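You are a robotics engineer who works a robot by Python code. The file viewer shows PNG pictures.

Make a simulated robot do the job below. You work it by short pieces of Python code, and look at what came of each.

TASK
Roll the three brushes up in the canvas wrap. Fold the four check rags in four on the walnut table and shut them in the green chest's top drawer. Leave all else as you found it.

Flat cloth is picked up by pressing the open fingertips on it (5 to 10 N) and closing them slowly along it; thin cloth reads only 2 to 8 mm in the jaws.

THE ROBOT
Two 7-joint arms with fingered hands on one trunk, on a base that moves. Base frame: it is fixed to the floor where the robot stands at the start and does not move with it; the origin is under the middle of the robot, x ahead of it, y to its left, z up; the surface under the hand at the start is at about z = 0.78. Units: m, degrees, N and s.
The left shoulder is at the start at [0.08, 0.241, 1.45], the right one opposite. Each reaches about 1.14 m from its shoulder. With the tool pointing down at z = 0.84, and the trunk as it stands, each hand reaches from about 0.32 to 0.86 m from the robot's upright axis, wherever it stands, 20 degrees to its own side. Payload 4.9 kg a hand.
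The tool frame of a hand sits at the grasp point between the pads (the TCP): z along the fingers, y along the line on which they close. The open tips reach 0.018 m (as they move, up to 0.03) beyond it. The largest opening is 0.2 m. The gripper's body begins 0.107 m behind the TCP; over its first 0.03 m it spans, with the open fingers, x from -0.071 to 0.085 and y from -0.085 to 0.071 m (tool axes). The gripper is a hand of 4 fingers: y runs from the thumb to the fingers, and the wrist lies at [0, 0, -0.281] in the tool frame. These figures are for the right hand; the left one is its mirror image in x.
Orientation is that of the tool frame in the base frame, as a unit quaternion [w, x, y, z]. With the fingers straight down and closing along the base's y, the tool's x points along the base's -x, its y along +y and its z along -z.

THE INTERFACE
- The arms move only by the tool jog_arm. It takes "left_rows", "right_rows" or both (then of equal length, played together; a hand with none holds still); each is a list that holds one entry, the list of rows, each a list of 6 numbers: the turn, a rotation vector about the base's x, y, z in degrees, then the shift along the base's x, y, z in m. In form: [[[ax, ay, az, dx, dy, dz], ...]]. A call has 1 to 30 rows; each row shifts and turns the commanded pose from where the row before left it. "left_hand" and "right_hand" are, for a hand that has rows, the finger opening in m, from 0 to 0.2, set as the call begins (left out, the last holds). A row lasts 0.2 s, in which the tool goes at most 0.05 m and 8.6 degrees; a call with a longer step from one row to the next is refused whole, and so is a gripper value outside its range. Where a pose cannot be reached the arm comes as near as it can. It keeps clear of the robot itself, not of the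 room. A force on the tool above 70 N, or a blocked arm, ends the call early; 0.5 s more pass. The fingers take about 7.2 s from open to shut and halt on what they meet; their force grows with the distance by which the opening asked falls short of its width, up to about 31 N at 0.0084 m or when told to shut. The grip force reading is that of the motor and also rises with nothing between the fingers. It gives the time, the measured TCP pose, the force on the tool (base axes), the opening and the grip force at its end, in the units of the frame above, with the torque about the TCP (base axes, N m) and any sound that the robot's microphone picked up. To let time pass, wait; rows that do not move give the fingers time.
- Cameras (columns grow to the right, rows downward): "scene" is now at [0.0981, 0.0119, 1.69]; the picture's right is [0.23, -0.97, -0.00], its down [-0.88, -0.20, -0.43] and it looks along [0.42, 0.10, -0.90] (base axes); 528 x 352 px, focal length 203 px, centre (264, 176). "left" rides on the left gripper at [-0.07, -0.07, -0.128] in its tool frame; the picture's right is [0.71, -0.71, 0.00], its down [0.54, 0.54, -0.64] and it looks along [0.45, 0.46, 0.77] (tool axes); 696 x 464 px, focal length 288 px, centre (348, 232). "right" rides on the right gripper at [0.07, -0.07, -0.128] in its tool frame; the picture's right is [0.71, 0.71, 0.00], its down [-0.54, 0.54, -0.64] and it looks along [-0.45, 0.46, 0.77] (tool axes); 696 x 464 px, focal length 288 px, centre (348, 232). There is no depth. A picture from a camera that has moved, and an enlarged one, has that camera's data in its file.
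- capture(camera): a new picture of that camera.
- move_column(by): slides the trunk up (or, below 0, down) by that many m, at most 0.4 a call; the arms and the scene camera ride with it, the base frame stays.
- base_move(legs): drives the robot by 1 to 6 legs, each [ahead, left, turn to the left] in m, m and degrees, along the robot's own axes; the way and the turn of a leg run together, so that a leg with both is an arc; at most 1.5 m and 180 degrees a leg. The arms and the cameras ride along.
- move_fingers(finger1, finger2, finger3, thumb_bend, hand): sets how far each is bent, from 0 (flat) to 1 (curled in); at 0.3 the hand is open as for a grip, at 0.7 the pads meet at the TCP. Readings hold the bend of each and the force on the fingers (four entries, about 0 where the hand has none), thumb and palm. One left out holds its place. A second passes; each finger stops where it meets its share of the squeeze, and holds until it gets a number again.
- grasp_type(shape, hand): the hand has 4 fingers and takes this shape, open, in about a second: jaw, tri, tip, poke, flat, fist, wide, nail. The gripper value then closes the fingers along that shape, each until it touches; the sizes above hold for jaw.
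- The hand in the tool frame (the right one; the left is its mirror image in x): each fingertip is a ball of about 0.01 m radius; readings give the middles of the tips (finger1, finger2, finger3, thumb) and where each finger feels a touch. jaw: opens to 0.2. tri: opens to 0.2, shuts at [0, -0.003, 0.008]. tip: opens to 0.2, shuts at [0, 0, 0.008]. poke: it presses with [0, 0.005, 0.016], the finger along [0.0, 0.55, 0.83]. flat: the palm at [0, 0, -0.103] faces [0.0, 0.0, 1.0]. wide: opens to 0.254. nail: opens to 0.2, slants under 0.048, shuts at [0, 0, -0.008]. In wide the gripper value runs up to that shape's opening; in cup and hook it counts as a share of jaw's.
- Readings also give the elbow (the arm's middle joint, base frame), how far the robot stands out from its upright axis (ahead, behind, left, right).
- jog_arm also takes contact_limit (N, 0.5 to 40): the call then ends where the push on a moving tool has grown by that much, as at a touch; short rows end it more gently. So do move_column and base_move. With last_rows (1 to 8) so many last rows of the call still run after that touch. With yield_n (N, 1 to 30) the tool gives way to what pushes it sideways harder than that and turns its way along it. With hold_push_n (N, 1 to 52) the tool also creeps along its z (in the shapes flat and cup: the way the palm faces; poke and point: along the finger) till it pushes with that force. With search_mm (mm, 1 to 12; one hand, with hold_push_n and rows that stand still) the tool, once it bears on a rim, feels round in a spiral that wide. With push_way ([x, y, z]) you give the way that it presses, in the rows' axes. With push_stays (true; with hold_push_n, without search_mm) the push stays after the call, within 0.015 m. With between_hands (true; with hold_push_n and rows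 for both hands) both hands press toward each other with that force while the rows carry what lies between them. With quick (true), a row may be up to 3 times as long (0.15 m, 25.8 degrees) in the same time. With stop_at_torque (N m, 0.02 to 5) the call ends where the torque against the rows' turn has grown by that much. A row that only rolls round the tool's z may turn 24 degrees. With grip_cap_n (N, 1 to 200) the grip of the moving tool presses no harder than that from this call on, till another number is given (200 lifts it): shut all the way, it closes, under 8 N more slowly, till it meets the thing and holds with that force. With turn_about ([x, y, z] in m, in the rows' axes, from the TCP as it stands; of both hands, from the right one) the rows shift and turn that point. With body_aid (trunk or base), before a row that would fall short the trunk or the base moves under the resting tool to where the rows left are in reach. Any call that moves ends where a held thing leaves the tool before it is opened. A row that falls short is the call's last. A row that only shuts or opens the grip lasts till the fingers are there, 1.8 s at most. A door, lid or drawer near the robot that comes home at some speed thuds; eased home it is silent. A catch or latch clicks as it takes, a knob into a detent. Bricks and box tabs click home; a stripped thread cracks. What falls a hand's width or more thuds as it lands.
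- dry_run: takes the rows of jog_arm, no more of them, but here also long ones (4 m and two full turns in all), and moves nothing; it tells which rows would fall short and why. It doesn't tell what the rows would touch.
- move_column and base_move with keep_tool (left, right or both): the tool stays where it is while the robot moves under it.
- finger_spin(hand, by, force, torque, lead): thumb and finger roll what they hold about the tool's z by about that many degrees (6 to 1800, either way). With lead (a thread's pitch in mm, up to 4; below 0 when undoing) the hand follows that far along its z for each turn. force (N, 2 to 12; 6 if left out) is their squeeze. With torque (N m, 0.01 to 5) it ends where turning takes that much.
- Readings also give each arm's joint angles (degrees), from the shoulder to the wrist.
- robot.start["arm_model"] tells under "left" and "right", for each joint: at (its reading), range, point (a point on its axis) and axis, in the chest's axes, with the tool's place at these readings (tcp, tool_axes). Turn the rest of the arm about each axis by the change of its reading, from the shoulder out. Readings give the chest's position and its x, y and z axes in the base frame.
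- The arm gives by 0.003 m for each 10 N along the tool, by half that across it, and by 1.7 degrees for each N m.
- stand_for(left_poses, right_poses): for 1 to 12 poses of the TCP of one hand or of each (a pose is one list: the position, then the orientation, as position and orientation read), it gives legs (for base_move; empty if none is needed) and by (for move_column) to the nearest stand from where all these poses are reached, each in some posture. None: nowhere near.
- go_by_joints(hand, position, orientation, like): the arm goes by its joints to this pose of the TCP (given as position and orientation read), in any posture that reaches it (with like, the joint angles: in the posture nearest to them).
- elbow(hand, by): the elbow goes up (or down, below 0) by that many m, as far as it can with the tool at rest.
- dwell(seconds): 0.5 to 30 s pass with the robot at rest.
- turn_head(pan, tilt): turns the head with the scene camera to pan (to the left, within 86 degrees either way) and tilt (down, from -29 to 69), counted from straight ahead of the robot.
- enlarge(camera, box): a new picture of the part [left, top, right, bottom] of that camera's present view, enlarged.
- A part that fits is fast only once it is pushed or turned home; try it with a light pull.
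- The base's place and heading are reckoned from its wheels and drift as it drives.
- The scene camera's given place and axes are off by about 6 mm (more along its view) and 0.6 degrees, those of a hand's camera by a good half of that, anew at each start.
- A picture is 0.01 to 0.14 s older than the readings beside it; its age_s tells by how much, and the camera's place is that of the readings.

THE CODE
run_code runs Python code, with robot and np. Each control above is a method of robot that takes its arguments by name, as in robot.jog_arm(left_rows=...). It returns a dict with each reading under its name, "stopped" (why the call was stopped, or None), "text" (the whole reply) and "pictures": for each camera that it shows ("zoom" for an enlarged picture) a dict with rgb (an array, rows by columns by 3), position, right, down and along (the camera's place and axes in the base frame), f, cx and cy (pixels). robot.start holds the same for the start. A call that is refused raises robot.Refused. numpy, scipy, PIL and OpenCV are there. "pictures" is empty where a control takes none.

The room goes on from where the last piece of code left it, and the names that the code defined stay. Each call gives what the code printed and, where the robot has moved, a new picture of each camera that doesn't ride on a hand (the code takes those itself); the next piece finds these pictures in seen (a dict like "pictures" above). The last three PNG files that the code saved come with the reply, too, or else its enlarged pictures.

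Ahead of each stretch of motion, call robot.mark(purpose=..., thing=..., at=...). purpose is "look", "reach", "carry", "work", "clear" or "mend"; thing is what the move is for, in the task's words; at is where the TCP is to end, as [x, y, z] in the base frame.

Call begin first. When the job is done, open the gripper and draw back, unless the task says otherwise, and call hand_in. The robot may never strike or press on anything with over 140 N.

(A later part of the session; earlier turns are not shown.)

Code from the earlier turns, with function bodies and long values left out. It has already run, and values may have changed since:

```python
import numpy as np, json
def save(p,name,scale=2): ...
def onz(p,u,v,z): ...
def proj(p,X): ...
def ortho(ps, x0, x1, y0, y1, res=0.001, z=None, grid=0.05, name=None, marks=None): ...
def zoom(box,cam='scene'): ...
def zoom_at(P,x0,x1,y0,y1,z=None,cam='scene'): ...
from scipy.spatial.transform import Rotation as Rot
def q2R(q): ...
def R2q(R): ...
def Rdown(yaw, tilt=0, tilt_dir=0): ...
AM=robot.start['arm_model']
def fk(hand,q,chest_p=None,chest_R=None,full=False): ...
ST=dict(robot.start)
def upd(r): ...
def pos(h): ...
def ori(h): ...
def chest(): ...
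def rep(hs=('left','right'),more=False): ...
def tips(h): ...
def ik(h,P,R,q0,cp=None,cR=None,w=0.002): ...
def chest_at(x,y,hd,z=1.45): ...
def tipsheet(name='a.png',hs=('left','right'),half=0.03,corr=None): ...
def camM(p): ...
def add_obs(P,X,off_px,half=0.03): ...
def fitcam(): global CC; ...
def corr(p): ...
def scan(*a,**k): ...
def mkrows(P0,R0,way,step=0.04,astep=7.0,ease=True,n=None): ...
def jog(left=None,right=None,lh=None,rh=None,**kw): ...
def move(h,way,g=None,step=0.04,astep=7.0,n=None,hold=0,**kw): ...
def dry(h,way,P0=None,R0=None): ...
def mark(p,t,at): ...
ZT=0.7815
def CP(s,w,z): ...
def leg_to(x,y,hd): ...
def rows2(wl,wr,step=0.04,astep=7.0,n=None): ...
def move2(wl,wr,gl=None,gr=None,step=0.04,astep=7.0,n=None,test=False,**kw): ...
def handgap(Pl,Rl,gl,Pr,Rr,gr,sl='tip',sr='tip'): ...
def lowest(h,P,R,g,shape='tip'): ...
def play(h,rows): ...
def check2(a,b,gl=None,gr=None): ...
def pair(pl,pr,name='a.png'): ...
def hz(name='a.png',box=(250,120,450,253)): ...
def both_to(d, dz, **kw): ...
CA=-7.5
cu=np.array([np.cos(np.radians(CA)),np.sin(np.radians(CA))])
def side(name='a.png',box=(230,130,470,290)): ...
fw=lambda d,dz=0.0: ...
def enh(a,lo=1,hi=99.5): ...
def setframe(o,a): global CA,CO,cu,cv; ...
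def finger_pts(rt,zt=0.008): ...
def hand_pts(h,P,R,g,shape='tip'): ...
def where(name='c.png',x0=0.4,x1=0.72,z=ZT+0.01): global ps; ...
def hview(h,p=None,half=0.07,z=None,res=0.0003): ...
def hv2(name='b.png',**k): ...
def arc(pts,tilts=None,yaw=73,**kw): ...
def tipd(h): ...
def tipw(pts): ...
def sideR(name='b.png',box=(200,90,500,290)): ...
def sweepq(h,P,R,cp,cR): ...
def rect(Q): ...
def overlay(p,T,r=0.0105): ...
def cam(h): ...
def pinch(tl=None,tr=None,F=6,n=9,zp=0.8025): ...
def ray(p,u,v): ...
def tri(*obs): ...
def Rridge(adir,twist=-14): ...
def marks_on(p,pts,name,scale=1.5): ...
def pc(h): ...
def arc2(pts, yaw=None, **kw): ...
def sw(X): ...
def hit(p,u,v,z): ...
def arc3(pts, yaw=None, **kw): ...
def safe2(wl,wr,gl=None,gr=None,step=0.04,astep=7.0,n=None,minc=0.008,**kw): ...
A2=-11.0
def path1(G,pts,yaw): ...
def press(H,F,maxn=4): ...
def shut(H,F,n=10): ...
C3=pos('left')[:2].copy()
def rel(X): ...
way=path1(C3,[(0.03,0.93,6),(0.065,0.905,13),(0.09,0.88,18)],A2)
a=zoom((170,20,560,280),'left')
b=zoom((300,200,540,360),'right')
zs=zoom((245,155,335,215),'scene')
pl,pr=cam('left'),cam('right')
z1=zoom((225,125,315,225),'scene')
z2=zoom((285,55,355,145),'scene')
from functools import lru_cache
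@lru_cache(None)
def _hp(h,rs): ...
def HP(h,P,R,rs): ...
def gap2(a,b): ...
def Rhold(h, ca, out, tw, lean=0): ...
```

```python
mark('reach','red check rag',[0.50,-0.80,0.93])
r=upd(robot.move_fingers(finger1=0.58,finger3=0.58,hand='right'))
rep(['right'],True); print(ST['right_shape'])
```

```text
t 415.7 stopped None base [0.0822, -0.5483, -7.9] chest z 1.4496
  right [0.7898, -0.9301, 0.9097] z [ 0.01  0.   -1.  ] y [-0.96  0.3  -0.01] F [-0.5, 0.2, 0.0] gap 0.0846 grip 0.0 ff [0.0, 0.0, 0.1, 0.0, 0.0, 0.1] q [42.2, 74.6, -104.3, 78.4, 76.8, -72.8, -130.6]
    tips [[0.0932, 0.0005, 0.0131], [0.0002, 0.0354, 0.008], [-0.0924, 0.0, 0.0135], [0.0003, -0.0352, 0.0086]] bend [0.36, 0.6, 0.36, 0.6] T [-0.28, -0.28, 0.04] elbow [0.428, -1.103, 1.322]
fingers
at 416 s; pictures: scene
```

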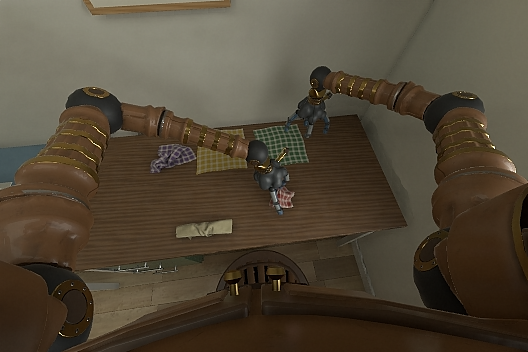

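```python
r=upd(robot.move_fingers(finger1=0.56,finger3=0.56,hand='left'))
rep(['left','right'],True); print(ST['left_shape'],tipd('left'))
a=zoom((170,20,560,280),'left'); save(a,'a.png',1.2)
```

```text
t 417.0 stopped None base [0.0822, -0.5483, -7.9] chest z 1.4496
  left [0.533, -0.7188, 0.8789] z [-0.06 -0.31 -0.95] y [ 0.18  0.93 -0.32] F [-0.1, -1.7, 1.4] gap 0.0425 grip 0.0 ff [0.0, 0.1, 0.0, 0.0, 0.0, 0.0] q [20.1, 77.5, -121.9, 110.6, 61.9, -47.8, -171.8]
    tips [[-0.0558, 0.0003, 0.0144], [0.0, 0.0101, 0.0053], [0.0547, 0.0002, 0.0128], [0.0001, -0.009, 0.008]] bend [0.5, 0.71, 0.51, 0.73] T [0.24, -0.09, 0.33] elbow [0.618, -0.265, 1.332]
  right [0.7898, -0.9301, 0.9097] z [ 0.01  0.   -1.  ] y [-0.96  0.3  -0.01] F [-0.4, 0.1, 0.0] gap 0.0406 grip 0.0 ff [0.0, 0.0, 0.0, 0.1, 0.0, 0.0] q [42.2, 74.6, -104.3, 78.4, 76.8, -72.8, -130.6]
    tips [[0.0432, -0.0005, 0.0092], [0.0002, 0.0354, 0.008], [-0.0442, -0.0002, 0.0091], [0.0003, -0.0352, 0.0086]] bend [0.57, 0.6, 0.56, 0.6] T [-0.29, -0.28, 0.02] elbow [0.428, -1.103, 1.322]
fingers 0.0193
at 417 s; pictures: scene, a.png
```

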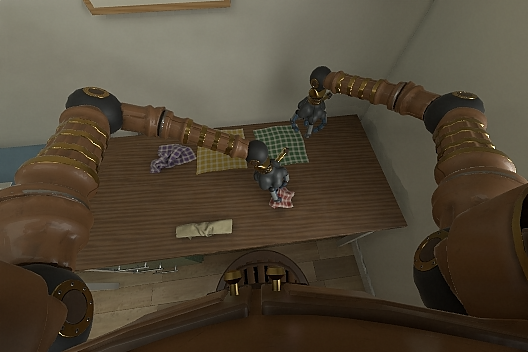

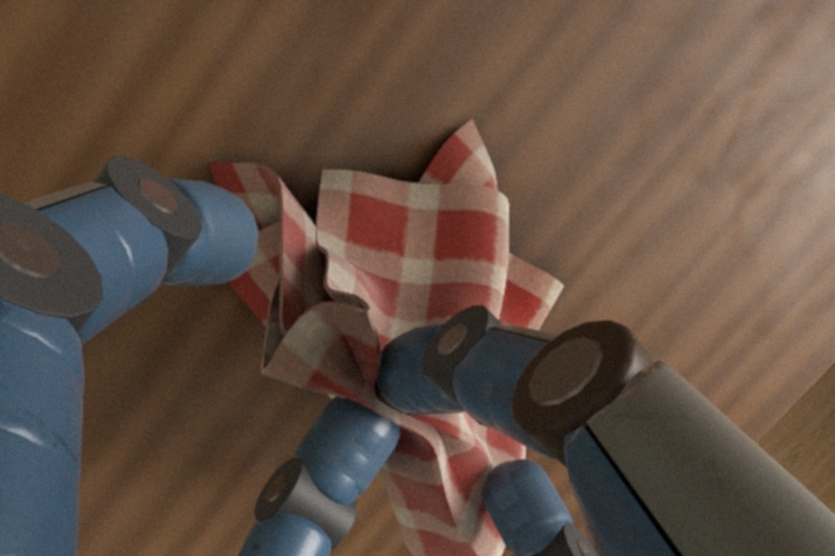

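```python
r=upd(robot.move_fingers(finger2=0.76,thumb_bend=0.76,hand='left'))
rep(['left'],True); print(ST['left_shape'],tipd('left'),ST.get('left_touch')); print(r['text'][:900])
a=zoom((250,130,450,263),'left'); save(a,'a.png',1.2)
```

```text
t 418.0 stopped None base [0.0822, -0.5483, -7.9] chest z 1.4496
  left [0.5329, -0.7188, 0.8789] z [-0.06 -0.31 -0.95] y [ 0.18  0.93 -0.32] F [-0.2, -1.5, 1.4] gap 0.0316 grip 0.1 ff [0.0, 0.0, 0.0, 0.0, 0.1, 0.0] q [20.1, 77.5, -121.9, 110.6, 61.9, -47.8, -171.8]
    tips [[-0.0459, 0.0002, 0.0093], [-0.0003, 0.012, 0.0068], [0.0446, -0.0001, 0.0074], [-0.0001, -0.0091, 0.0069]] bend [0.56, 0.7, 0.56, 0.69] T [0.21, -0.11, 0.34] elbow [0.618, -0.265, 1.332]
fingers 0.0211 [None, None, [0.092, -0.009, -0.0719], None]
clock: 418.0
left_position: [0.5329, -0.7188, 0.8789]
left_orientation: [-0.014, 0.093, 0.983, -0.159]
left_contact_force: [-0.2, -1.5, 1.4]
left_mean force: [-0.17, -1.62, 1.43]
left_wrist_torque: [0.21, -0.11, 0.34]
left_finger_gap: 0.0316
left_finger_force: 0.1
left_shape: fingers
left_bend: [0.56, 0.7, 0.56, 0.69]
left_finger forces: [0.0, 0.0, 0.0, 0.0, 0.1, 0.0]
left_fingertips: [[-0.0459, 0.0002, 0.0093], [-0.0003, 0.012, 0.0068], [0.0446, -0.0001, 0.0074], [-0.0001, -0.0091, 0.0069]]
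left_joint angles: [20.1, 77.5, -121.9, 110.6, 61.9, -47.8, -171.8]
left_elbow: [0.618, -0.265, 1.332]
right_position: [0.7898, -0.9301, 0.9097]
right_orientation: [0.003, -0.593, 0.805, -0.002]
right_contact_force: [-0.4, 0.1, 0.0]
right_mean force: [-0.42, 0.17, 0.05]
right_wrist_torque: [-0.29, -0.27, 0.03]
right_finger_gap: 0.04
right_finger_force: 0.0
right_shape: fingers
right_bend: [0.57, 0.6,
at 418 s; pictures: scene, a.png
```

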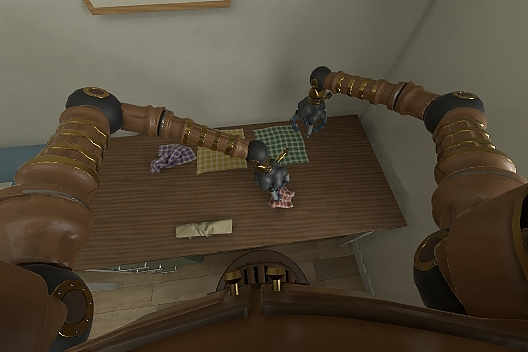

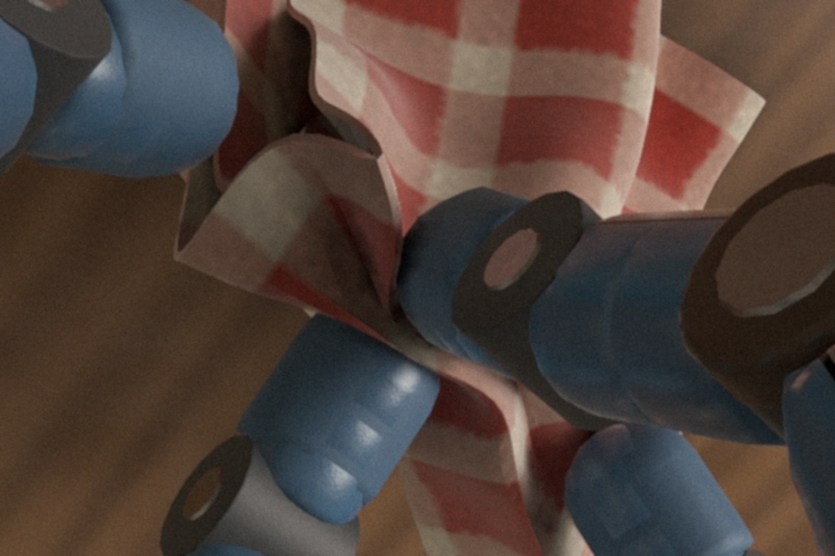

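```python
mark('work','red check rag',[0.56,-0.70,0.97])
move('left',[(pos('left')+[0,0,0.03],Rdown(A2+6,-14,CA))],step=0.008)
rep(['left'],True); print(tipd('left'))
a=zoom((170,20,560,280),'left'); save(a,'a.png',1.2)
```

```text
t 419.8 stopped None base [0.0822, -0.5483, -7.9] chest z 1.4496
  left [0.5333, -0.7182, 0.9096] z [-0.04 -0.23 -0.97] y [ 0.09  0.97 -0.24] F [-0.8, -2.2, -0.1] gap 0.0313 grip 0.0 ff [0.0, 0.0, 0.0, 0.0, 0.1, 0.0] q [18.0, 80.1, -118.8, 112.3, 65.7, -54.5, -164.8]
    tips [[-0.0459, 0.0002, 0.0093], [-0.0003, 0.012, 0.0068], [0.0446, -0.0001, 0.0074], [-0.0001, -0.0091, 0.0069]] bend [0.56, 0.7, 0.56, 0.69] T [0.26, -0.14, 0.05] elbow [0.625, -0.281, 1.353]
0.0211
at 420 s; pictures: scene, a.png
```

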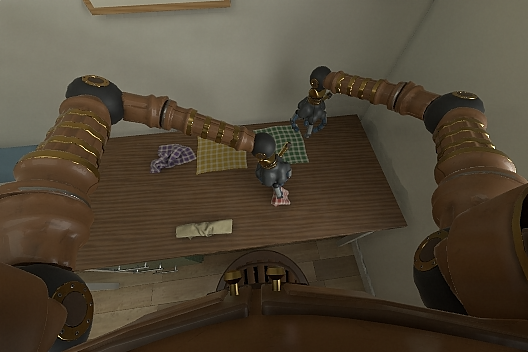

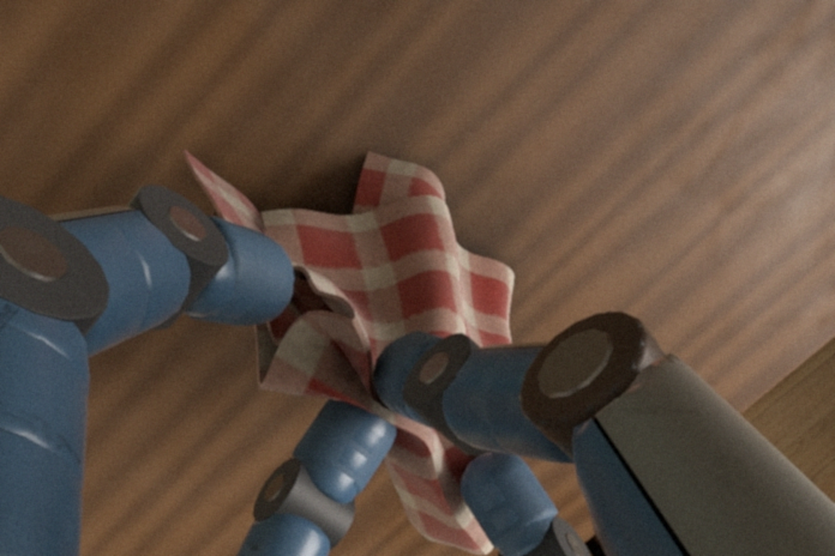

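```python
def radii(h):
    return tuple(round(float(np.hypot(t[0],t[1])),3) for t in ST[h+'_fingertips'])
def check3(a,b,rl=None,rr=None):
    n=max(len(a),len(b)); a=a+[[0]*6]*(n-len(a)); b=b+[[0]*6]*(n-len(b))
    rl=rl or radii('left'); rr=rr or radii('right')
    out=[];low=[]
    for (Pl,Rl),(Pr,Rr) in zip(play('left',a),play('right',b)):
        A=HP('left',Pl,Rl,rl); B=HP('right',Pr,Rr,rr); out.append(gap2(A,B)); low.append(min((A[:,2]-A[:,3]).min(),(B[:,2]-B[:,3]).min()))
    return np.round(out,3),round(float(min(low)),4)
def go2(wl,wr,step=0.03,astep=7.0,n=None,minc=0.006,minz=ZT+0.001,test=False,gl=None,gr=None,**kw):
    a,b=rows2(wl,wr,step,astep,n); c,low=check3(a,b)
    t=robot.dry_run(left_rows=[a[:30]],right_rows=[b[:30]])['text']
    if test or c.min()<minc or low<minz or not t.startswith('every row'):
        print('NOT MOVED',len(a),c,low,t[:(60 if t.startswith('every') else 700)]); return None
    return jog(left=a,right=b,lh=gl,rh=gr,**kw)
def TP(c,R): return (np.array(c,float)-R.apply([0,0,0.008]),R)
ca=-10
wl=[TP([0.545,-0.69,0.95],Rdown(15)),TP([0.56,-0.64,0.955],Rhold('left',ca,28,-30))]
Rr=Rhold('right',ca-15,45,-5)
wr=[TP([0.66,-0.88,0.96],Rhold('right',ca,20,-10)),TP([0.50,-0.78,0.965],Rr)]
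go2(wl,wr,test=True)
print(ik('right',*wr[-1],ST['right_joint angles']),ik('left',*wl[-1],ST['left_joint angles']))
```

```text
NOT MOVED 14 [0.156 0.143 0.127 0.116 0.11  0.101 0.101 0.1   0.087 0.081 0.083 0.069
 0.059 0.056] 0.8936 every row is in reach
left fingertips at the last pose, as n
(array([  93.5,   66.1, -124. ,  130.7,   76. ,  -43.9, -123.4]), 1.774049466451472e-05, 0.004281293833428072) (array([  44. ,   73.1, -113.8,  121.1,   68. ,  -52.1, -131.1]), 8.123752771968776e-06, 0.0028665519516081848)
at 421 s; pictures: scene
```

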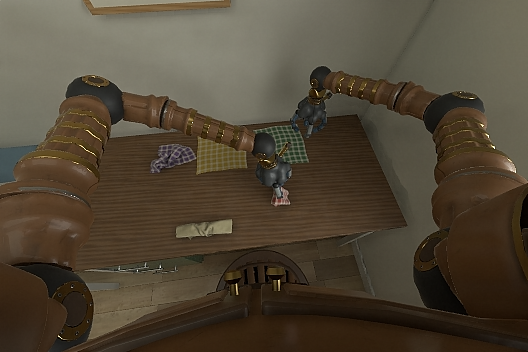

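```python
mark('work','red check rag',list(wl[-1][0]))
go2(wl,wr,step=0.025,astep=6)
rep(['left','right'],True); print(tipd('left'),ST['right_elbow'])
pl,pr=cam('left'),cam('right'); pair(pl,pr,'a.png')
zr=zoom((200,100,500,300),'right'); save(zr,'b.png',1.5)
zs=zoom((230,150,305,200),'scene'); save(zs,'c.png',2)
```

```text
t 424.5 stopped None base [0.0822, -0.5483, -7.9] chest z 1.449
  left [0.5606, -0.6361, 0.9616] z [-0.08 -0.46 -0.88] y [-0.78  0.58 -0.23] F [-1.1, -4.1, -0.1] gap 0.0313 grip 0.1 ff [0.0, 0.0, 0.0, 0.0, 0.0, 0.1] q [43.7, 74.3, -114.5, 121.6, 68.0, -51.0, -130.0]
    tips [[-0.0459, 0.0002, 0.0093], [-0.0013, 0.0119, 0.0073], [0.0446, -0.0001, 0.0074], [0.0002, -0.0081, 0.0071]] bend [0.56, 0.7, 0.56, 0.69] T [0.62, -0.07, 0.28] elbow [0.556, -0.104, 1.312]
  right [0.4981, -0.7847, 0.9719] z [ 0.3   0.64 -0.71] y [-0.88  0.48  0.06] F [0.1, -2.0, -0.7] gap 0.04 grip 0.0 ff [0.1, 0.0, 0.1, 0.0, 0.0, 0.0] q [97.0, 61.5, -122.5, 131.2, 74.6, -49.6, -124.6]
    tips [[0.042, -0.0002, 0.0086], [0.0002, 0.0354, 0.008], [-0.0432, 0.0, 0.0096], [0.0003, -0.0352, 0.0086]] bend [0.57, 0.6, 0.57, 0.6] T [0.15, -0.09, 0.45] elbow [0.058, -1.178, 1.216]
0.0201 [0.058, -1.178, 1.216]
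at 425 s; pictures: scene, a.png, b.png, c.png
```

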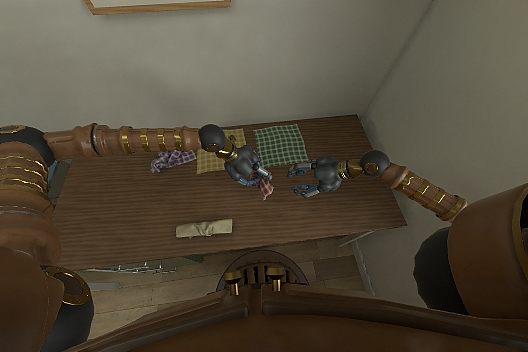

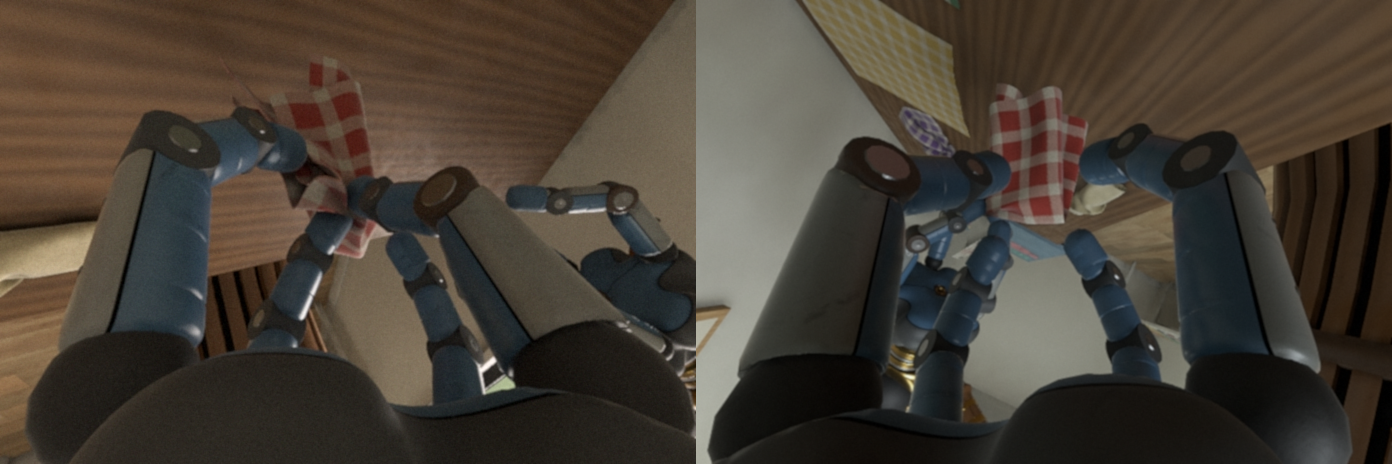

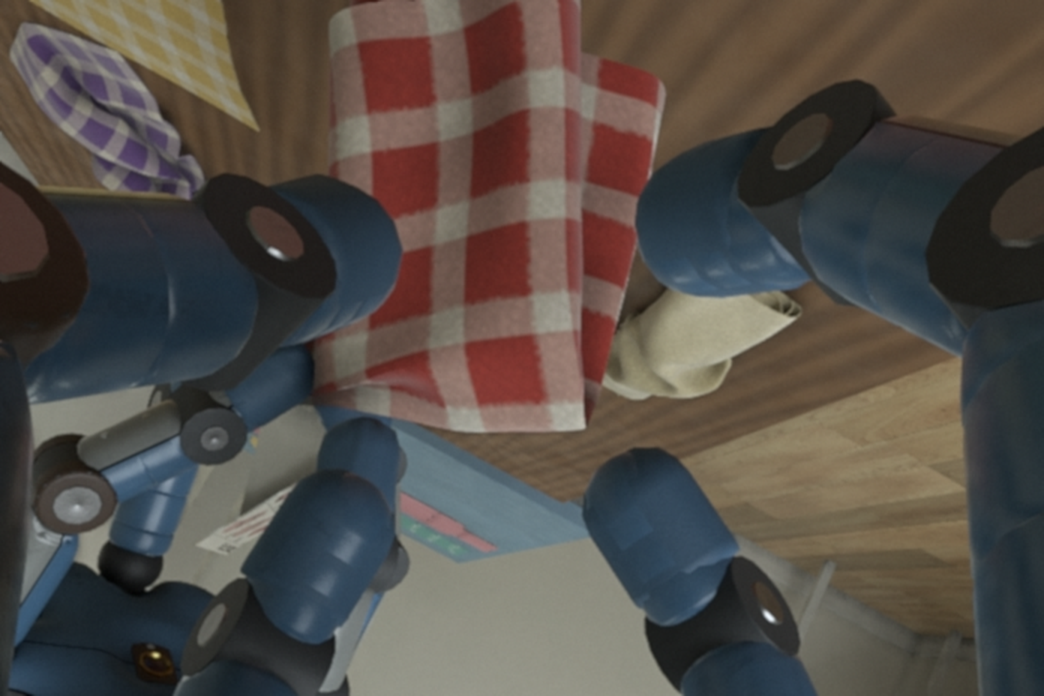

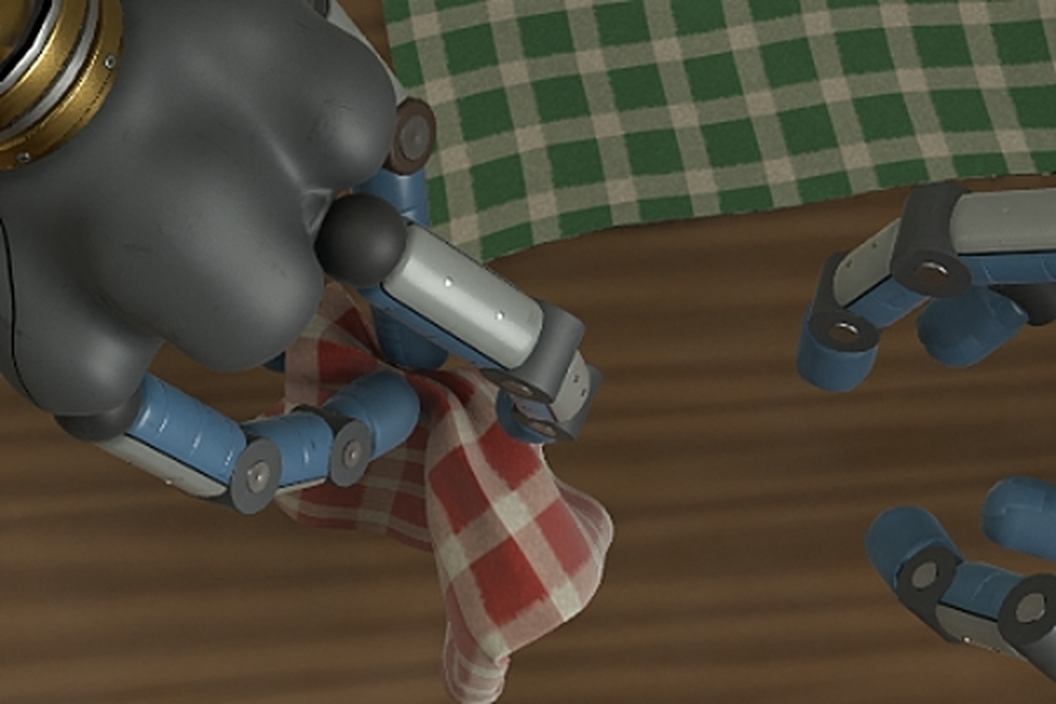

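```python
S=corr(zs)
X={}
for nm,ps_,pr_ in [('4xT',(572,603),(565,412)),('4x5',(512,510),(465,417)),('5xT',(598,522),(552,310))]:
    X[nm],e=tri((S,ps_[0]/2,ps_[1]/2),(zr,pr_[0]/1.5,pr_[1]/1.5)); print(nm,X[nm],e)
for nm,ps_ in [('3xT',(495,655)),('3x5',(452,545))]:
    print(nm,[hit(S,ps_[0]/2,ps_[1]/2,z).round(3) for z in (0.88,0.9,0.92,0.94)])
print(pc('left'))
zl=zoom((280,150,460,270),'left'); save(zl,'a.png',1.5)
```

```text
4xT [ 0.487  -0.6722  0.9365] [0.0021, 0.0021]
4x5 [ 0.5125 -0.661   0.9489] [0.0011, 0.0011]
5xT [ 0.5093 -0.6884  0.9205] [0.0049, 0.0049]
3xT [array([ 0.496, -0.653,  0.88 ]), array([ 0.489, -0.651,  0.9  ]), array([ 0.481, -0.649,  0.92 ]), array([ 0.473, -0.647,  0.94 ])]
3x5 [array([ 0.535, -0.648,  0.88 ]), array([ 0.526, -0.647,  0.9  ]), array([ 0.517, -0.645,  0.92 ]), array([ 0.508, -0.643,  0.94 ])]
[ 0.55995426 -0.63978025  0.95452619]
at 426 s; pictures: a.png
```

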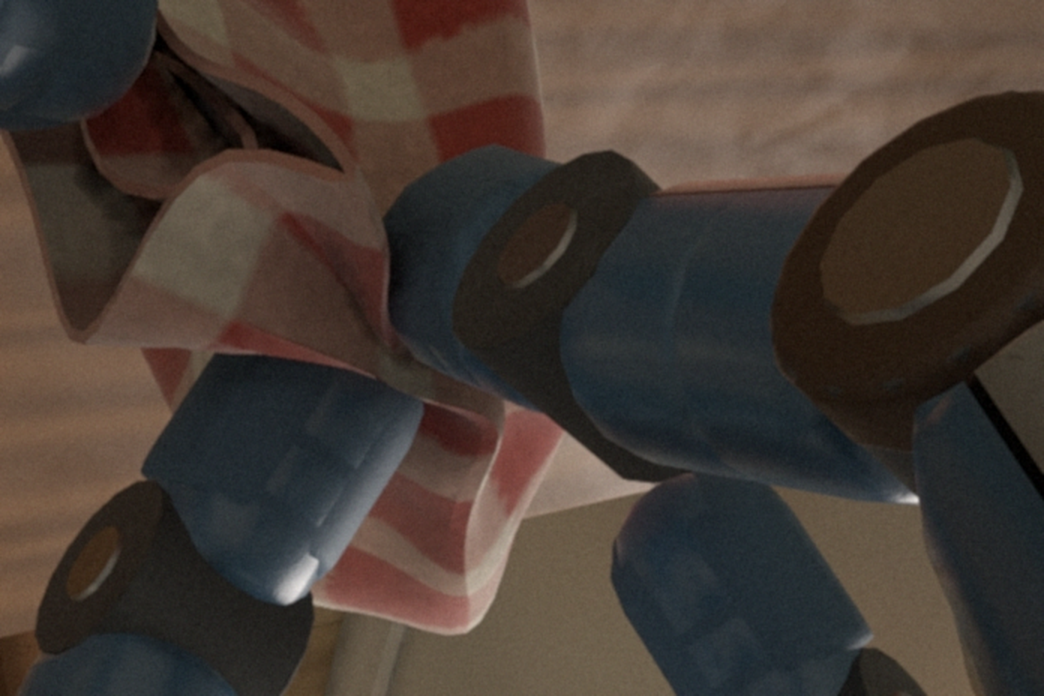

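```python
Apc=pc('left'); RA=ori('left'); PA=pos('left')
E=X['4xT']; M5=X['4x5']; rd=(E-M5)/np.linalg.norm(E-M5)
az=np.degrees(np.arctan2(rd[1],rd[0])); cb=az+90; print(rd,az,cb)
u=np.array([np.cos(np.radians(cb)),np.sin(np.radians(cb)),0]); dn=np.cross(u,rd); dn*= -np.sign(dn[2])
Bc=E-rd*0.012+dn*0.018+u*0.002; print(Bc,np.linalg.norm(Bc-Apc))
HA=HP('left',PA,RA,radii('left'))
cl=np.array([[*(Apc+(E-Apc)*t+dn*0.014*t+np.array([0,0,0.008])*np.sin(np.pi*t)),0.006+0.016*t] for t in np.linspace(0.2,0.85,6)])
res=[]
for out in range(25,75,5):
  for ln in range(-20,25,10):
    for tw in range(-30,35,10):
      R=Rhold('right',cb,out,tw,ln); P,_=TP(Bc,R)
      g=min(gap2(HA,HP('right',P-R.apply([0,0,s]),R,(0.043,q,0.043,q))) for q,s in ((0.01,0),(0.04,0),(0.04,0.02),(0.04,0.04)))
      gc=gap2(cl,HP('right',P,R,(0.043,0.04,0.043,0.04))[34:51])
      res.append((round(g,3),round(gc,3),out,ln,tw))
res.sort(key=lambda r:-(min(r[0],0.02)+0.5*min(r[1],0.005)-0.0001*(abs(r[3])+abs(r[4])+r[2])))
for r_ in res[:14]: print(r_)
```

```text
[-0.83642531 -0.36737112 -0.40673231] -156.28816540674015 -66.28816540674015
[ 0.5045445  -0.66667859  0.92493693] 0.06833217592985597
(np.float64(0.018), np.float64(-0.0), 70, -10, 20)
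(np.float64(0.018), np.float64(0.0), 70, 0, 30)
(np.float64(0.017), np.float64(-0.001), 70, -20, 10)
(np.float64(0.016), np.float64(-0.001), 65, 0, 30)
(np.float64(0.015), np.float64(-0.002), 65, -10, 20)
(np.float64(0.014), np.float64(0.001), 65, -20, 20)
(np.float64(0.014), np.float64(0.002), 70, -20, 20)
(np.float64(0.014), np.float64(-0.002), 65, -20, 10)
(np.float64(0.013), np.float64(0.002), 65, -10, 30)
(np.float64(0.013), np.float64(0.003), 70, -10, 30)
(np.float64(0.011), np.float64(0.008), 55, 20, -30)
(np.float64(0.013), np.float64(-0.002), 60, 0, 30)
(np.float64(0.008), np.float64(0.008), 30, 20, -30)
(np.float64(0.01), np.float64(0.007), 50, 20, -30)
at 426 s; pictures: none, as the robot has not moved
```

```python
Q=Rot.from_euler('z',50,degrees=True)
def Qp(p): return Apc+Q.apply(np.array(p)-Apc)
RB=Q*Rhold('right',cb,62,25,-14); Bc2=Qp(Bc); PB,_=TP(Bc2,RB)
wl=[(Qp(PA),Q*RA)]; wr=[(PB-RB.apply([0,0,0.045]),RB)]
go2(wl,wr,test=True,step=0.02,astep=6)
print(ik('right',PB,RB,ST['right_joint angles']),ik('left',*wl[-1],ST['left_joint angles']))
print(dry('right',wr+[(PB,RB)])[:300])
```

```text
NOT MOVED 11 [0.052 0.046 0.038 0.032 0.029 0.027 0.027 0.029 0.032 0.033 0.031] 0.8989 every row is in reach
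left fingertips at the last pose, as n
(array([  62.8,   79.7, -143.3,  116.4,   46.9,   11.8, -128.9]), 2.3555653395156903e-05, 0.009633889037459051) (array([  49.7,   50.8, -112. ,  131.5,   28.3,  -81.1,  -77.3]), 1.5479557724937267e-05, 0.005728438880221111)
every row is in reach
right fingertips at the last pose, as now bent (base frame): [[0.564, -0.724, 0.896], [0.516, -0.699, 0.904], [0.525, -0.674, 0.953], [0.573, -0.701, 0.945]]
at 426 s; pictures: scene
```

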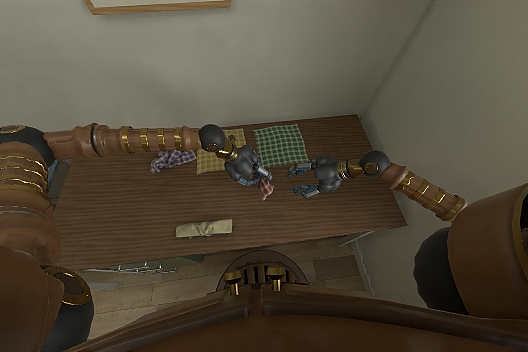

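```python
mark('reach','red check rag',list(PB))
go2(wl,wr,step=0.02,astep=6)
rep(['left','right']); print(tipd('left'),ST['right_elbow'])
zr=zoom((200,80,530,300),'right')
pts={'4xT':Qp(E),'4x5':Qp(M5),'5xT':Qp(X['5xT']),'c':Bc2,'th':PB+RB.apply([0,-0.04,0.008]),'f2':PB+RB.apply([0,0.04,0.008])}
marks_on(zr,pts,'b.png')
zs=zoom((235,150,310,200),'scene'); marks_on(corr(zs),pts,'c.png',2)
zl=zoom((280,120,520,280),'left'); marks_on(zl,pts,'a.png')
```

```text
t 433.3 stopped None base [0.0822, -0.5483, -7.9] chest z 1.4493
  left [0.5578, -0.6376, 0.9615] z [ 0.3  -0.36 -0.88] y [-0.95 -0.22 -0.23] F [-0.2, -3.6, -0.1] gap 0.0313 grip 0.0 ff [0.1, 0.1, 0.1, 0.1, 0.1, 0.0] q [48.0, 55.3, -113.9, 132.2, 28.8, -78.2, -72.5]
  right [0.5254, -0.7433, 0.9485] z [ 0.36  0.81 -0.46] y [-0.81  0.03 -0.58] F [2.4, -2.4, 0.6] gap 0.04 grip 0.0 ff [0.0, 0.0, 0.0, 0.1, 0.0, 0.0] q [78.2, 74.9, -137.0, 119.4, -36.3, 13.5, -53.1]
0.0206 [0.179, -1.2201, 1.303]
at 434 s; pictures: scene, b.png, c.png, a.png
```

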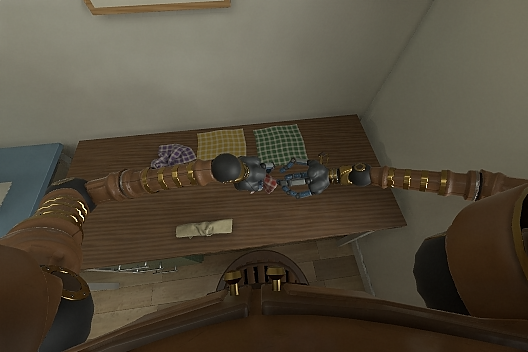

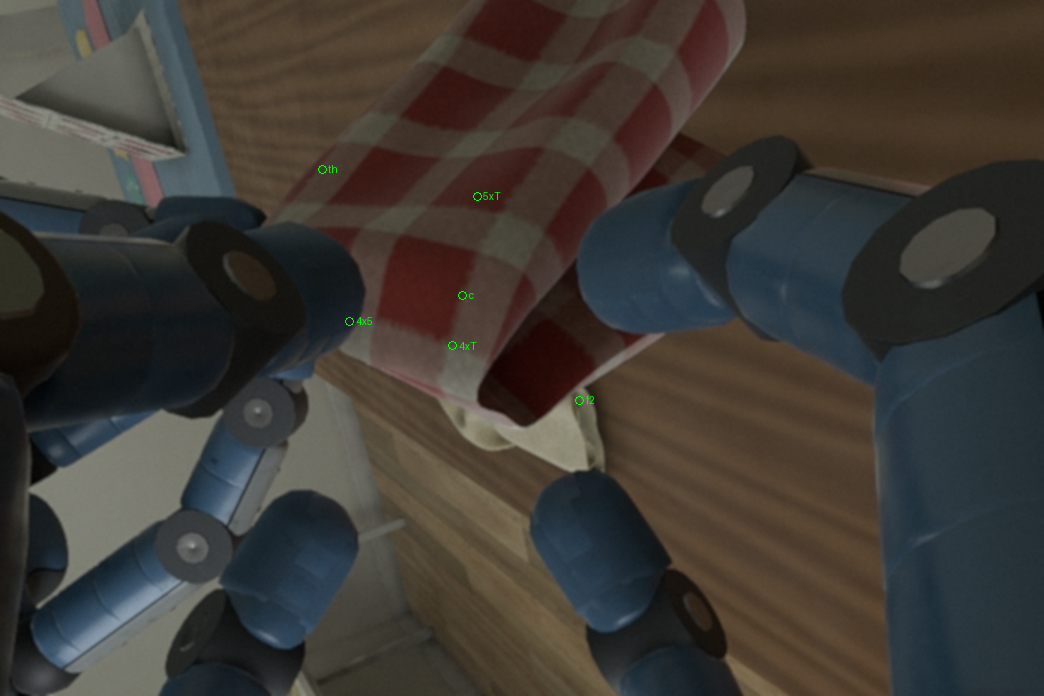

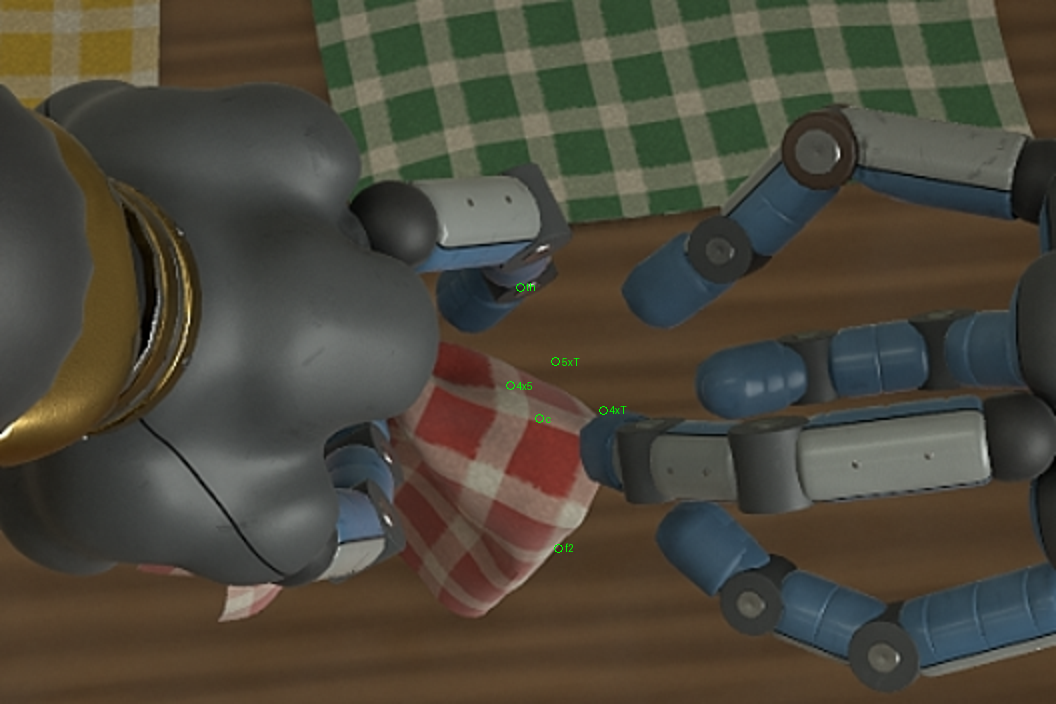

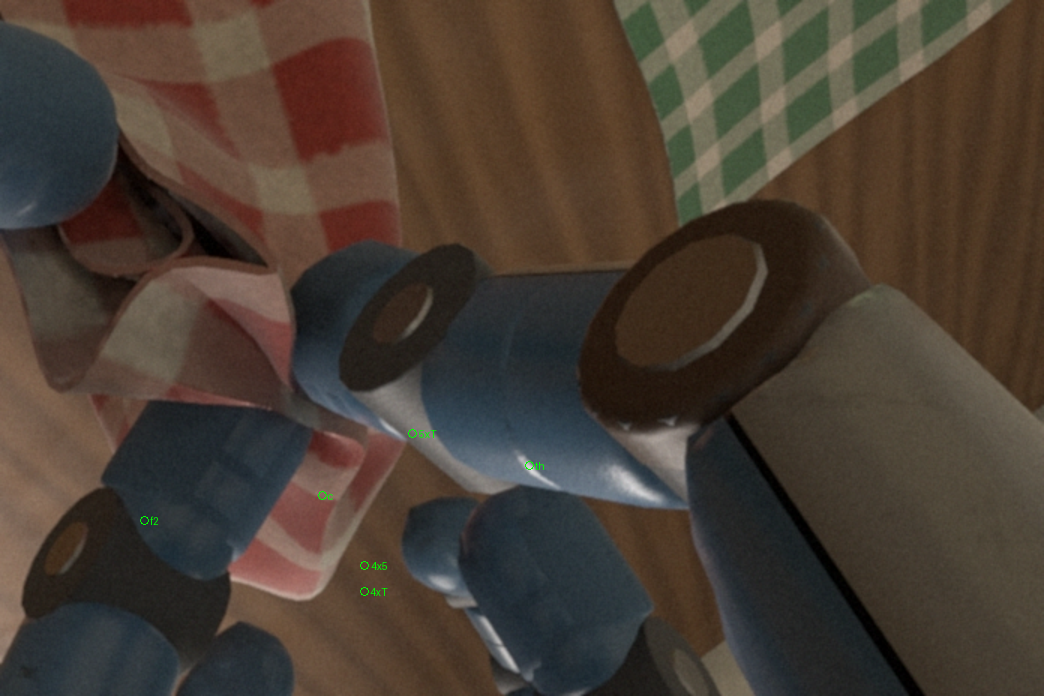

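```python
S=corr(zs)
Y={}
Y['4']=tri((zr,462/1.5,378/1.5),(zl,318/1.5,578/1.5)); 
Y['3']=tri((zr,525/1.5,420/1.5),(S,575/2,515/2));
Y['3b']=tri((zr,525/1.5,420/1.5),(zl,235/1.5,570/1.5));
Y['5']=tri((zr,520/1.5,245/1.5),(zl,392/1.5,455/1.5));
Y['4x5']=tri((zr,365/1.5,338/1.5),(S,510/2,395/2));
Y['3x5']=[hit(S,482/2,462/2,z).round(3) for z in (0.92,0.93,0.94)]
for k,v in Y.items(): print(k,v)
# depth of points on the far wall from the stripe spacing
P4=Y['4'][0]
for nm,(uu,vv),L in [('5',(520,245),0.031)]:
    o,d=ray(zr,uu/1.5,vv/1.5); b_=(P4-o)@d; h2=L**2-np.linalg.norm(o+d*b_-P4)**2; print(nm,[(o+d*(b_+s*np.sqrt(max(h2,0)))).round(4) for s in (-1,1)])
print(Bc2,pc('left'),tips('left').round(3))
```

```text
4 (array([ 0.5315, -0.7093,  0.9329]), [0.0022, 0.0022])
3 (array([ 0.5142, -0.7029,  0.9191]), [0.0003, 0.0003])
3b (array([ 0.518, -0.708,  0.92 ]), [0.0029, 0.0029])
5 (array([ 0.5558, -0.7168,  0.9165]), [0.0025, 0.0025])
4x5 (array([ 0.5423, -0.6895,  0.9471]), [0.0013, 0.0013])
3x5 [array([ 0.537, -0.68 ,  0.92 ]), array([ 0.532, -0.679,  0.93 ]), array([ 0.528, -0.677,  0.94 ])]
5 [array([ 0.5542, -0.7274,  0.922 ]), array([ 0.5521, -0.7035,  0.9105])]
[ 0.54494288 -0.69951651  0.92493693] [ 0.56020078 -0.64050785  0.95444446] [[ 0.555 -0.599  0.934]
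 [ 0.548 -0.641  0.952]
 [ 0.565 -0.681  0.973]
 [ 0.568 -0.639  0.957]]
at 434 s; pictures: none, as the robot has not moved
```

```python
Bc2=np.array([0.540,-0.701,0.922]); HA=HP('left',pos('left'),ori('left'),radii('left')); Apc=pc('left')
E2=np.array([0.533,-0.709,0.933])
cl=np.array([[*(Apc+(E2-Apc)*t+np.array([0,0.005,-0.012])*t+np.array([0,0,0.008])*np.sin(np.pi*t)),0.006+0.014*t] for t in np.linspace(0.2,0.85,6)])
def Rclamp(yaw,out,roll):
    R=Rhold('right',yaw,out,0); v=np.array([-np.sin(np.radians(yaw)),np.cos(np.radians(yaw)),0])
    return Rot.from_rotvec(v*np.radians(roll))*R
res=[]
for out in range(40,95,5):
  for yw in range(-45,15,7):
    for roll in (-10,0,10):
      R=Rclamp(yw,out,roll); P,_=TP(Bc2,R)
      g=min(gap2(HA,HP('right',P-R.apply([0,0,s]),R,(0.043,q,0.043,q))) for q,s in ((0.01,0),(0.036,0),(0.036,0.02)))
      gc=gap2(cl,HP('right',P,R,(0.043,0.036,0.043,0.036))[34:51])
      res.append((round(float(g),3),round(float(gc),3),out,yw,roll))
res.sort(key=lambda r:-(min(r[0],0.016)+0.5*min(r[1],0.003)-0.0001*(abs(r[3]+17)+abs(r[4])+r[2])))
for r_ in res[:14]: print(r_)
print([r_ for r_ in res if r_[3]==-17 and r_[4]==0])
```

```text
(0.018, 0.005, 90, -17, -10)
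(0.015, 0.004, 85, -17, -10)
(0.017, 0.005, 90, -24, -10)
(0.018, 0.006, 90, -10, -10)
(0.015, 0.004, 85, -10, -10)
(0.016, 0.005, 90, -31, -10)
(0.018, 0.006, 90, -3, -10)
(0.015, 0.005, 85, -3, -10)
(0.017, 0.007, 90, 4, -10)
(0.014, 0.003, 85, -24, -10)
(0.015, 0.005, 85, 4, -10)
(0.013, 0.003, 80, -10, -10)
(0.013, 0.006, 90, -24, 0)
(0.016, 0.007, 90, 11, -10)
[(0.012, 0.006, 90, -17, 0), (0.007, 0.004, 85, -17, 0), (0.003, 0.003, 80, -17, 0), (0.0, 0.0, 75, -17, 0), (-0.002, -0.002, 70, -17, 0), (-0.003, -0.005, 65, -17, 0), (-0.004, -0.007, 60, -17, 0), (-0.006, -0.01, 55, -17, 0), (-0.009, -0.013, 50, -17, 0), (-0.01, -0.016, 45, -17, 0), (-0.014, -0.019, 40, -17, 0)]
at 434 s; pictures: none, as the robot has not moved
```

```python
rl=radii('left'); print(rl)
for ra in (0.045,0.028,0.02):
  HA=HP('left',pos('left'),ori('left'),(rl[0],rl[1],ra,rl[3]))
  for rb in (0.043,0.028,0.07,0.1):
    row=[]
    for out in (50,60,70,80,90):
      R=Rclamp(-17,out,-8); P,_=TP(Bc2,R)
      g=min(gap2(HA,HP('right',P-R.apply([0,0,s]),R,(0.043,q,rb,q))) for q,s in ((0.01,0),(0.036,0),(0.036,0.02)))
      gc=gap2(cl,HP('right',P,R,(0.043,0.036,rb,0.036))[34:51])
      row.append((round(float(g),3),round(float(gc),3)))
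    print(ra,rb,row)
# laying pose
for lean in (-20,0):
 for out in (28,33,38):
  best=[]
  for tl in (0,10,20,30):
    for tr in (-10,0,10,20,30):
      Rl,Rr=Rhold('left',0,out,tl,lean),Rhold('right',0,out,tr,lean)
      Pl,_=TP([0,0.036,0],Rl); Pr,_=TP([0,-0.036,0],Rr)
      g=min(gap2(HP('left',Pl,Rl,(.045,q,.045,q)),HP('right',Pr,Rr,(.043,q,.043,q))) for q in (0.01,0.028))
      A=np.vstack([HP('left',Pl,Rl,(.045,.028,.045,.028)),HP('right',Pr,Rr,(.043,.028,.043,.028))])
      best.append((round(float(g),3),tl,tr,round(float((A[:,2]-A[:,3]).min()),3)))
  print(lean,out,sorted(best)[::-1][:4])
```

```text
(0.046, 0.013, 0.045, 0.008)
0.045 0.043 [(0.002, -0.013), (0.005, -0.008), (0.006, -0.003), (0.01, 0.002), (0.017, 0.005)]
0.045 0.028 [(0.004, -0.019), (0.007, -0.017), (0.011, -0.014), (0.016, -0.01), (0.021, -0.007)]
0.045 0.07 [(-0.002, 0.005), (0.002, 0.013), (0.003, 0.019), (0.007, 0.025), (0.01, 0.03)]
0.045 0.1 [(-0.006, 0.03), (-0.003, 0.038), (-0.002, 0.046), (0.003, 0.053), (0.006, 0.058)]
0.028 0.043 [(-0.001, -0.013), (0.0, -0.008), (0.006, -0.003), (0.013, 0.002), (0.018, 0.005)]
0.028 0.028 [(0.003, -0.019), (0.007, -0.017), (0.012, -0.014), (0.018, -0.01), (0.025, -0.007)]
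0.028 0.07 [(-0.004, 0.005), (-0.003, 0.013), (0.0, 0.019), (0.004, 0.025), (0.012, 0.03)]
0.028 0.1 [(-0.009, 0.03), (-0.007, 0.038), (-0.003, 0.046), (-0.002, 0.053), (0.008, 0.058)]
0.02 0.043 [(-0.004, -0.013), (0.001, -0.008), (0.008, -0.003), (0.015, 0.002), (0.021, 0.005)]
0.02 0.028 [(0.003, -0.019), (0.008, -0.017), (0.014, -0.014), (0.022, -0.01), (0.028, -0.007)]
0.02 0.07 [(-0.006, 0.005), (-0.005, 0.013), (-0.001, 0.019), (0.006, 0.025), (0.016, 0.03)]
0.02 0.1 [(-0.01, 0.03), (-0.009, 0.038), (-0.005, 0.046), (-0.002, 0.053), (0.011, 0.058)]
-20 28 [(0.008, 20, 20, -0.034), (0.007, 30, 10, -0.035), (0.006, 10, 30, -0.032), (0.004, 30, 20, -0.035)]
-20 33 [(0.01, 30, 10, -0.04), (0.01, 20, 20, -0.039), (0.01, 10, 30, -0.036), (0.009, 30, 20, -0.04)]
-20 38 [(0.014, 30, 20, -0.044), (0.014, 20, 30, -0.043), (0.011, 30, 30, -0.044), (0.011, 30, 10, -0.044)]
0 28 [(0.008, 20, 20, -0.03), (0.007, 30, 10, -0.03), (0.006, 10, 30, -0.031), (0.004, 30, 20, -0.029)]
0 33 [(0.01, 30, 10, -0.033), (0.01, 20, 20, -0.033), (0.01, 10, 30, -0.034), (0.009, 30, 20, -0.032)]
0 38 [(0.014, 30, 20, -0.037), (0.014, 20, 30, -0.037), (0.011, 30, 30, -0.035), (0.011, 30, 10, -0.038)]
at 434 s; pictures: none, as the robot has not moved
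```

```python
RB=Rclamp(-17,85,-8); PB,_=TP(Bc2,RB)
wr=[(PB-RB.apply([0,0,0.03]),RB),(PB,RB)]; wl=[(pos('left'),ori('left'))]*2
mark('reach','red check rag',list(PB))
go2(wl,wr,step=0.012,astep=6)
rep(['right'],True); print(ST['right_elbow'])
zr=zoom((200,80,530,300),'right'); save(zr,'b.png',1.5)
zs=zoom((240,155,305,200),'scene'); save(zs,'c.png',2)
zl=zoom((280,120,520,280),'left'); save(zl,'a.png',1.5)
```

```text
t 436.4 stopped None base [0.0822, -0.5483, -7.9] chest z 1.4492
  right [0.538, -0.7082, 0.9231] z [ 0.3   0.95 -0.08] y [-0.95  0.29 -0.14] F [1.2, -1.7, -1.0] gap 0.04 grip 0.0 ff [0.0, 0.1, 0.1, 0.0, 0.0, 0.0] q [81.9, 55.9, -134.0, 98.6, -19.3, 42.2, -47.1]
    tips [[0.042, -0.0002, 0.0086], [0.0002, 0.0354, 0.008], [-0.0432, 0.0, 0.0096], [0.0003, -0.0352, 0.0086]] bend [0.57, 0.6, 0.57, 0.6] T [-0.12, -0.15, 0.63] elbow [0.153, -1.154, 1.175]
[0.153, -1.154, 1.175]
at 437 s; pictures: scene, b.png, c.png, a.png
```

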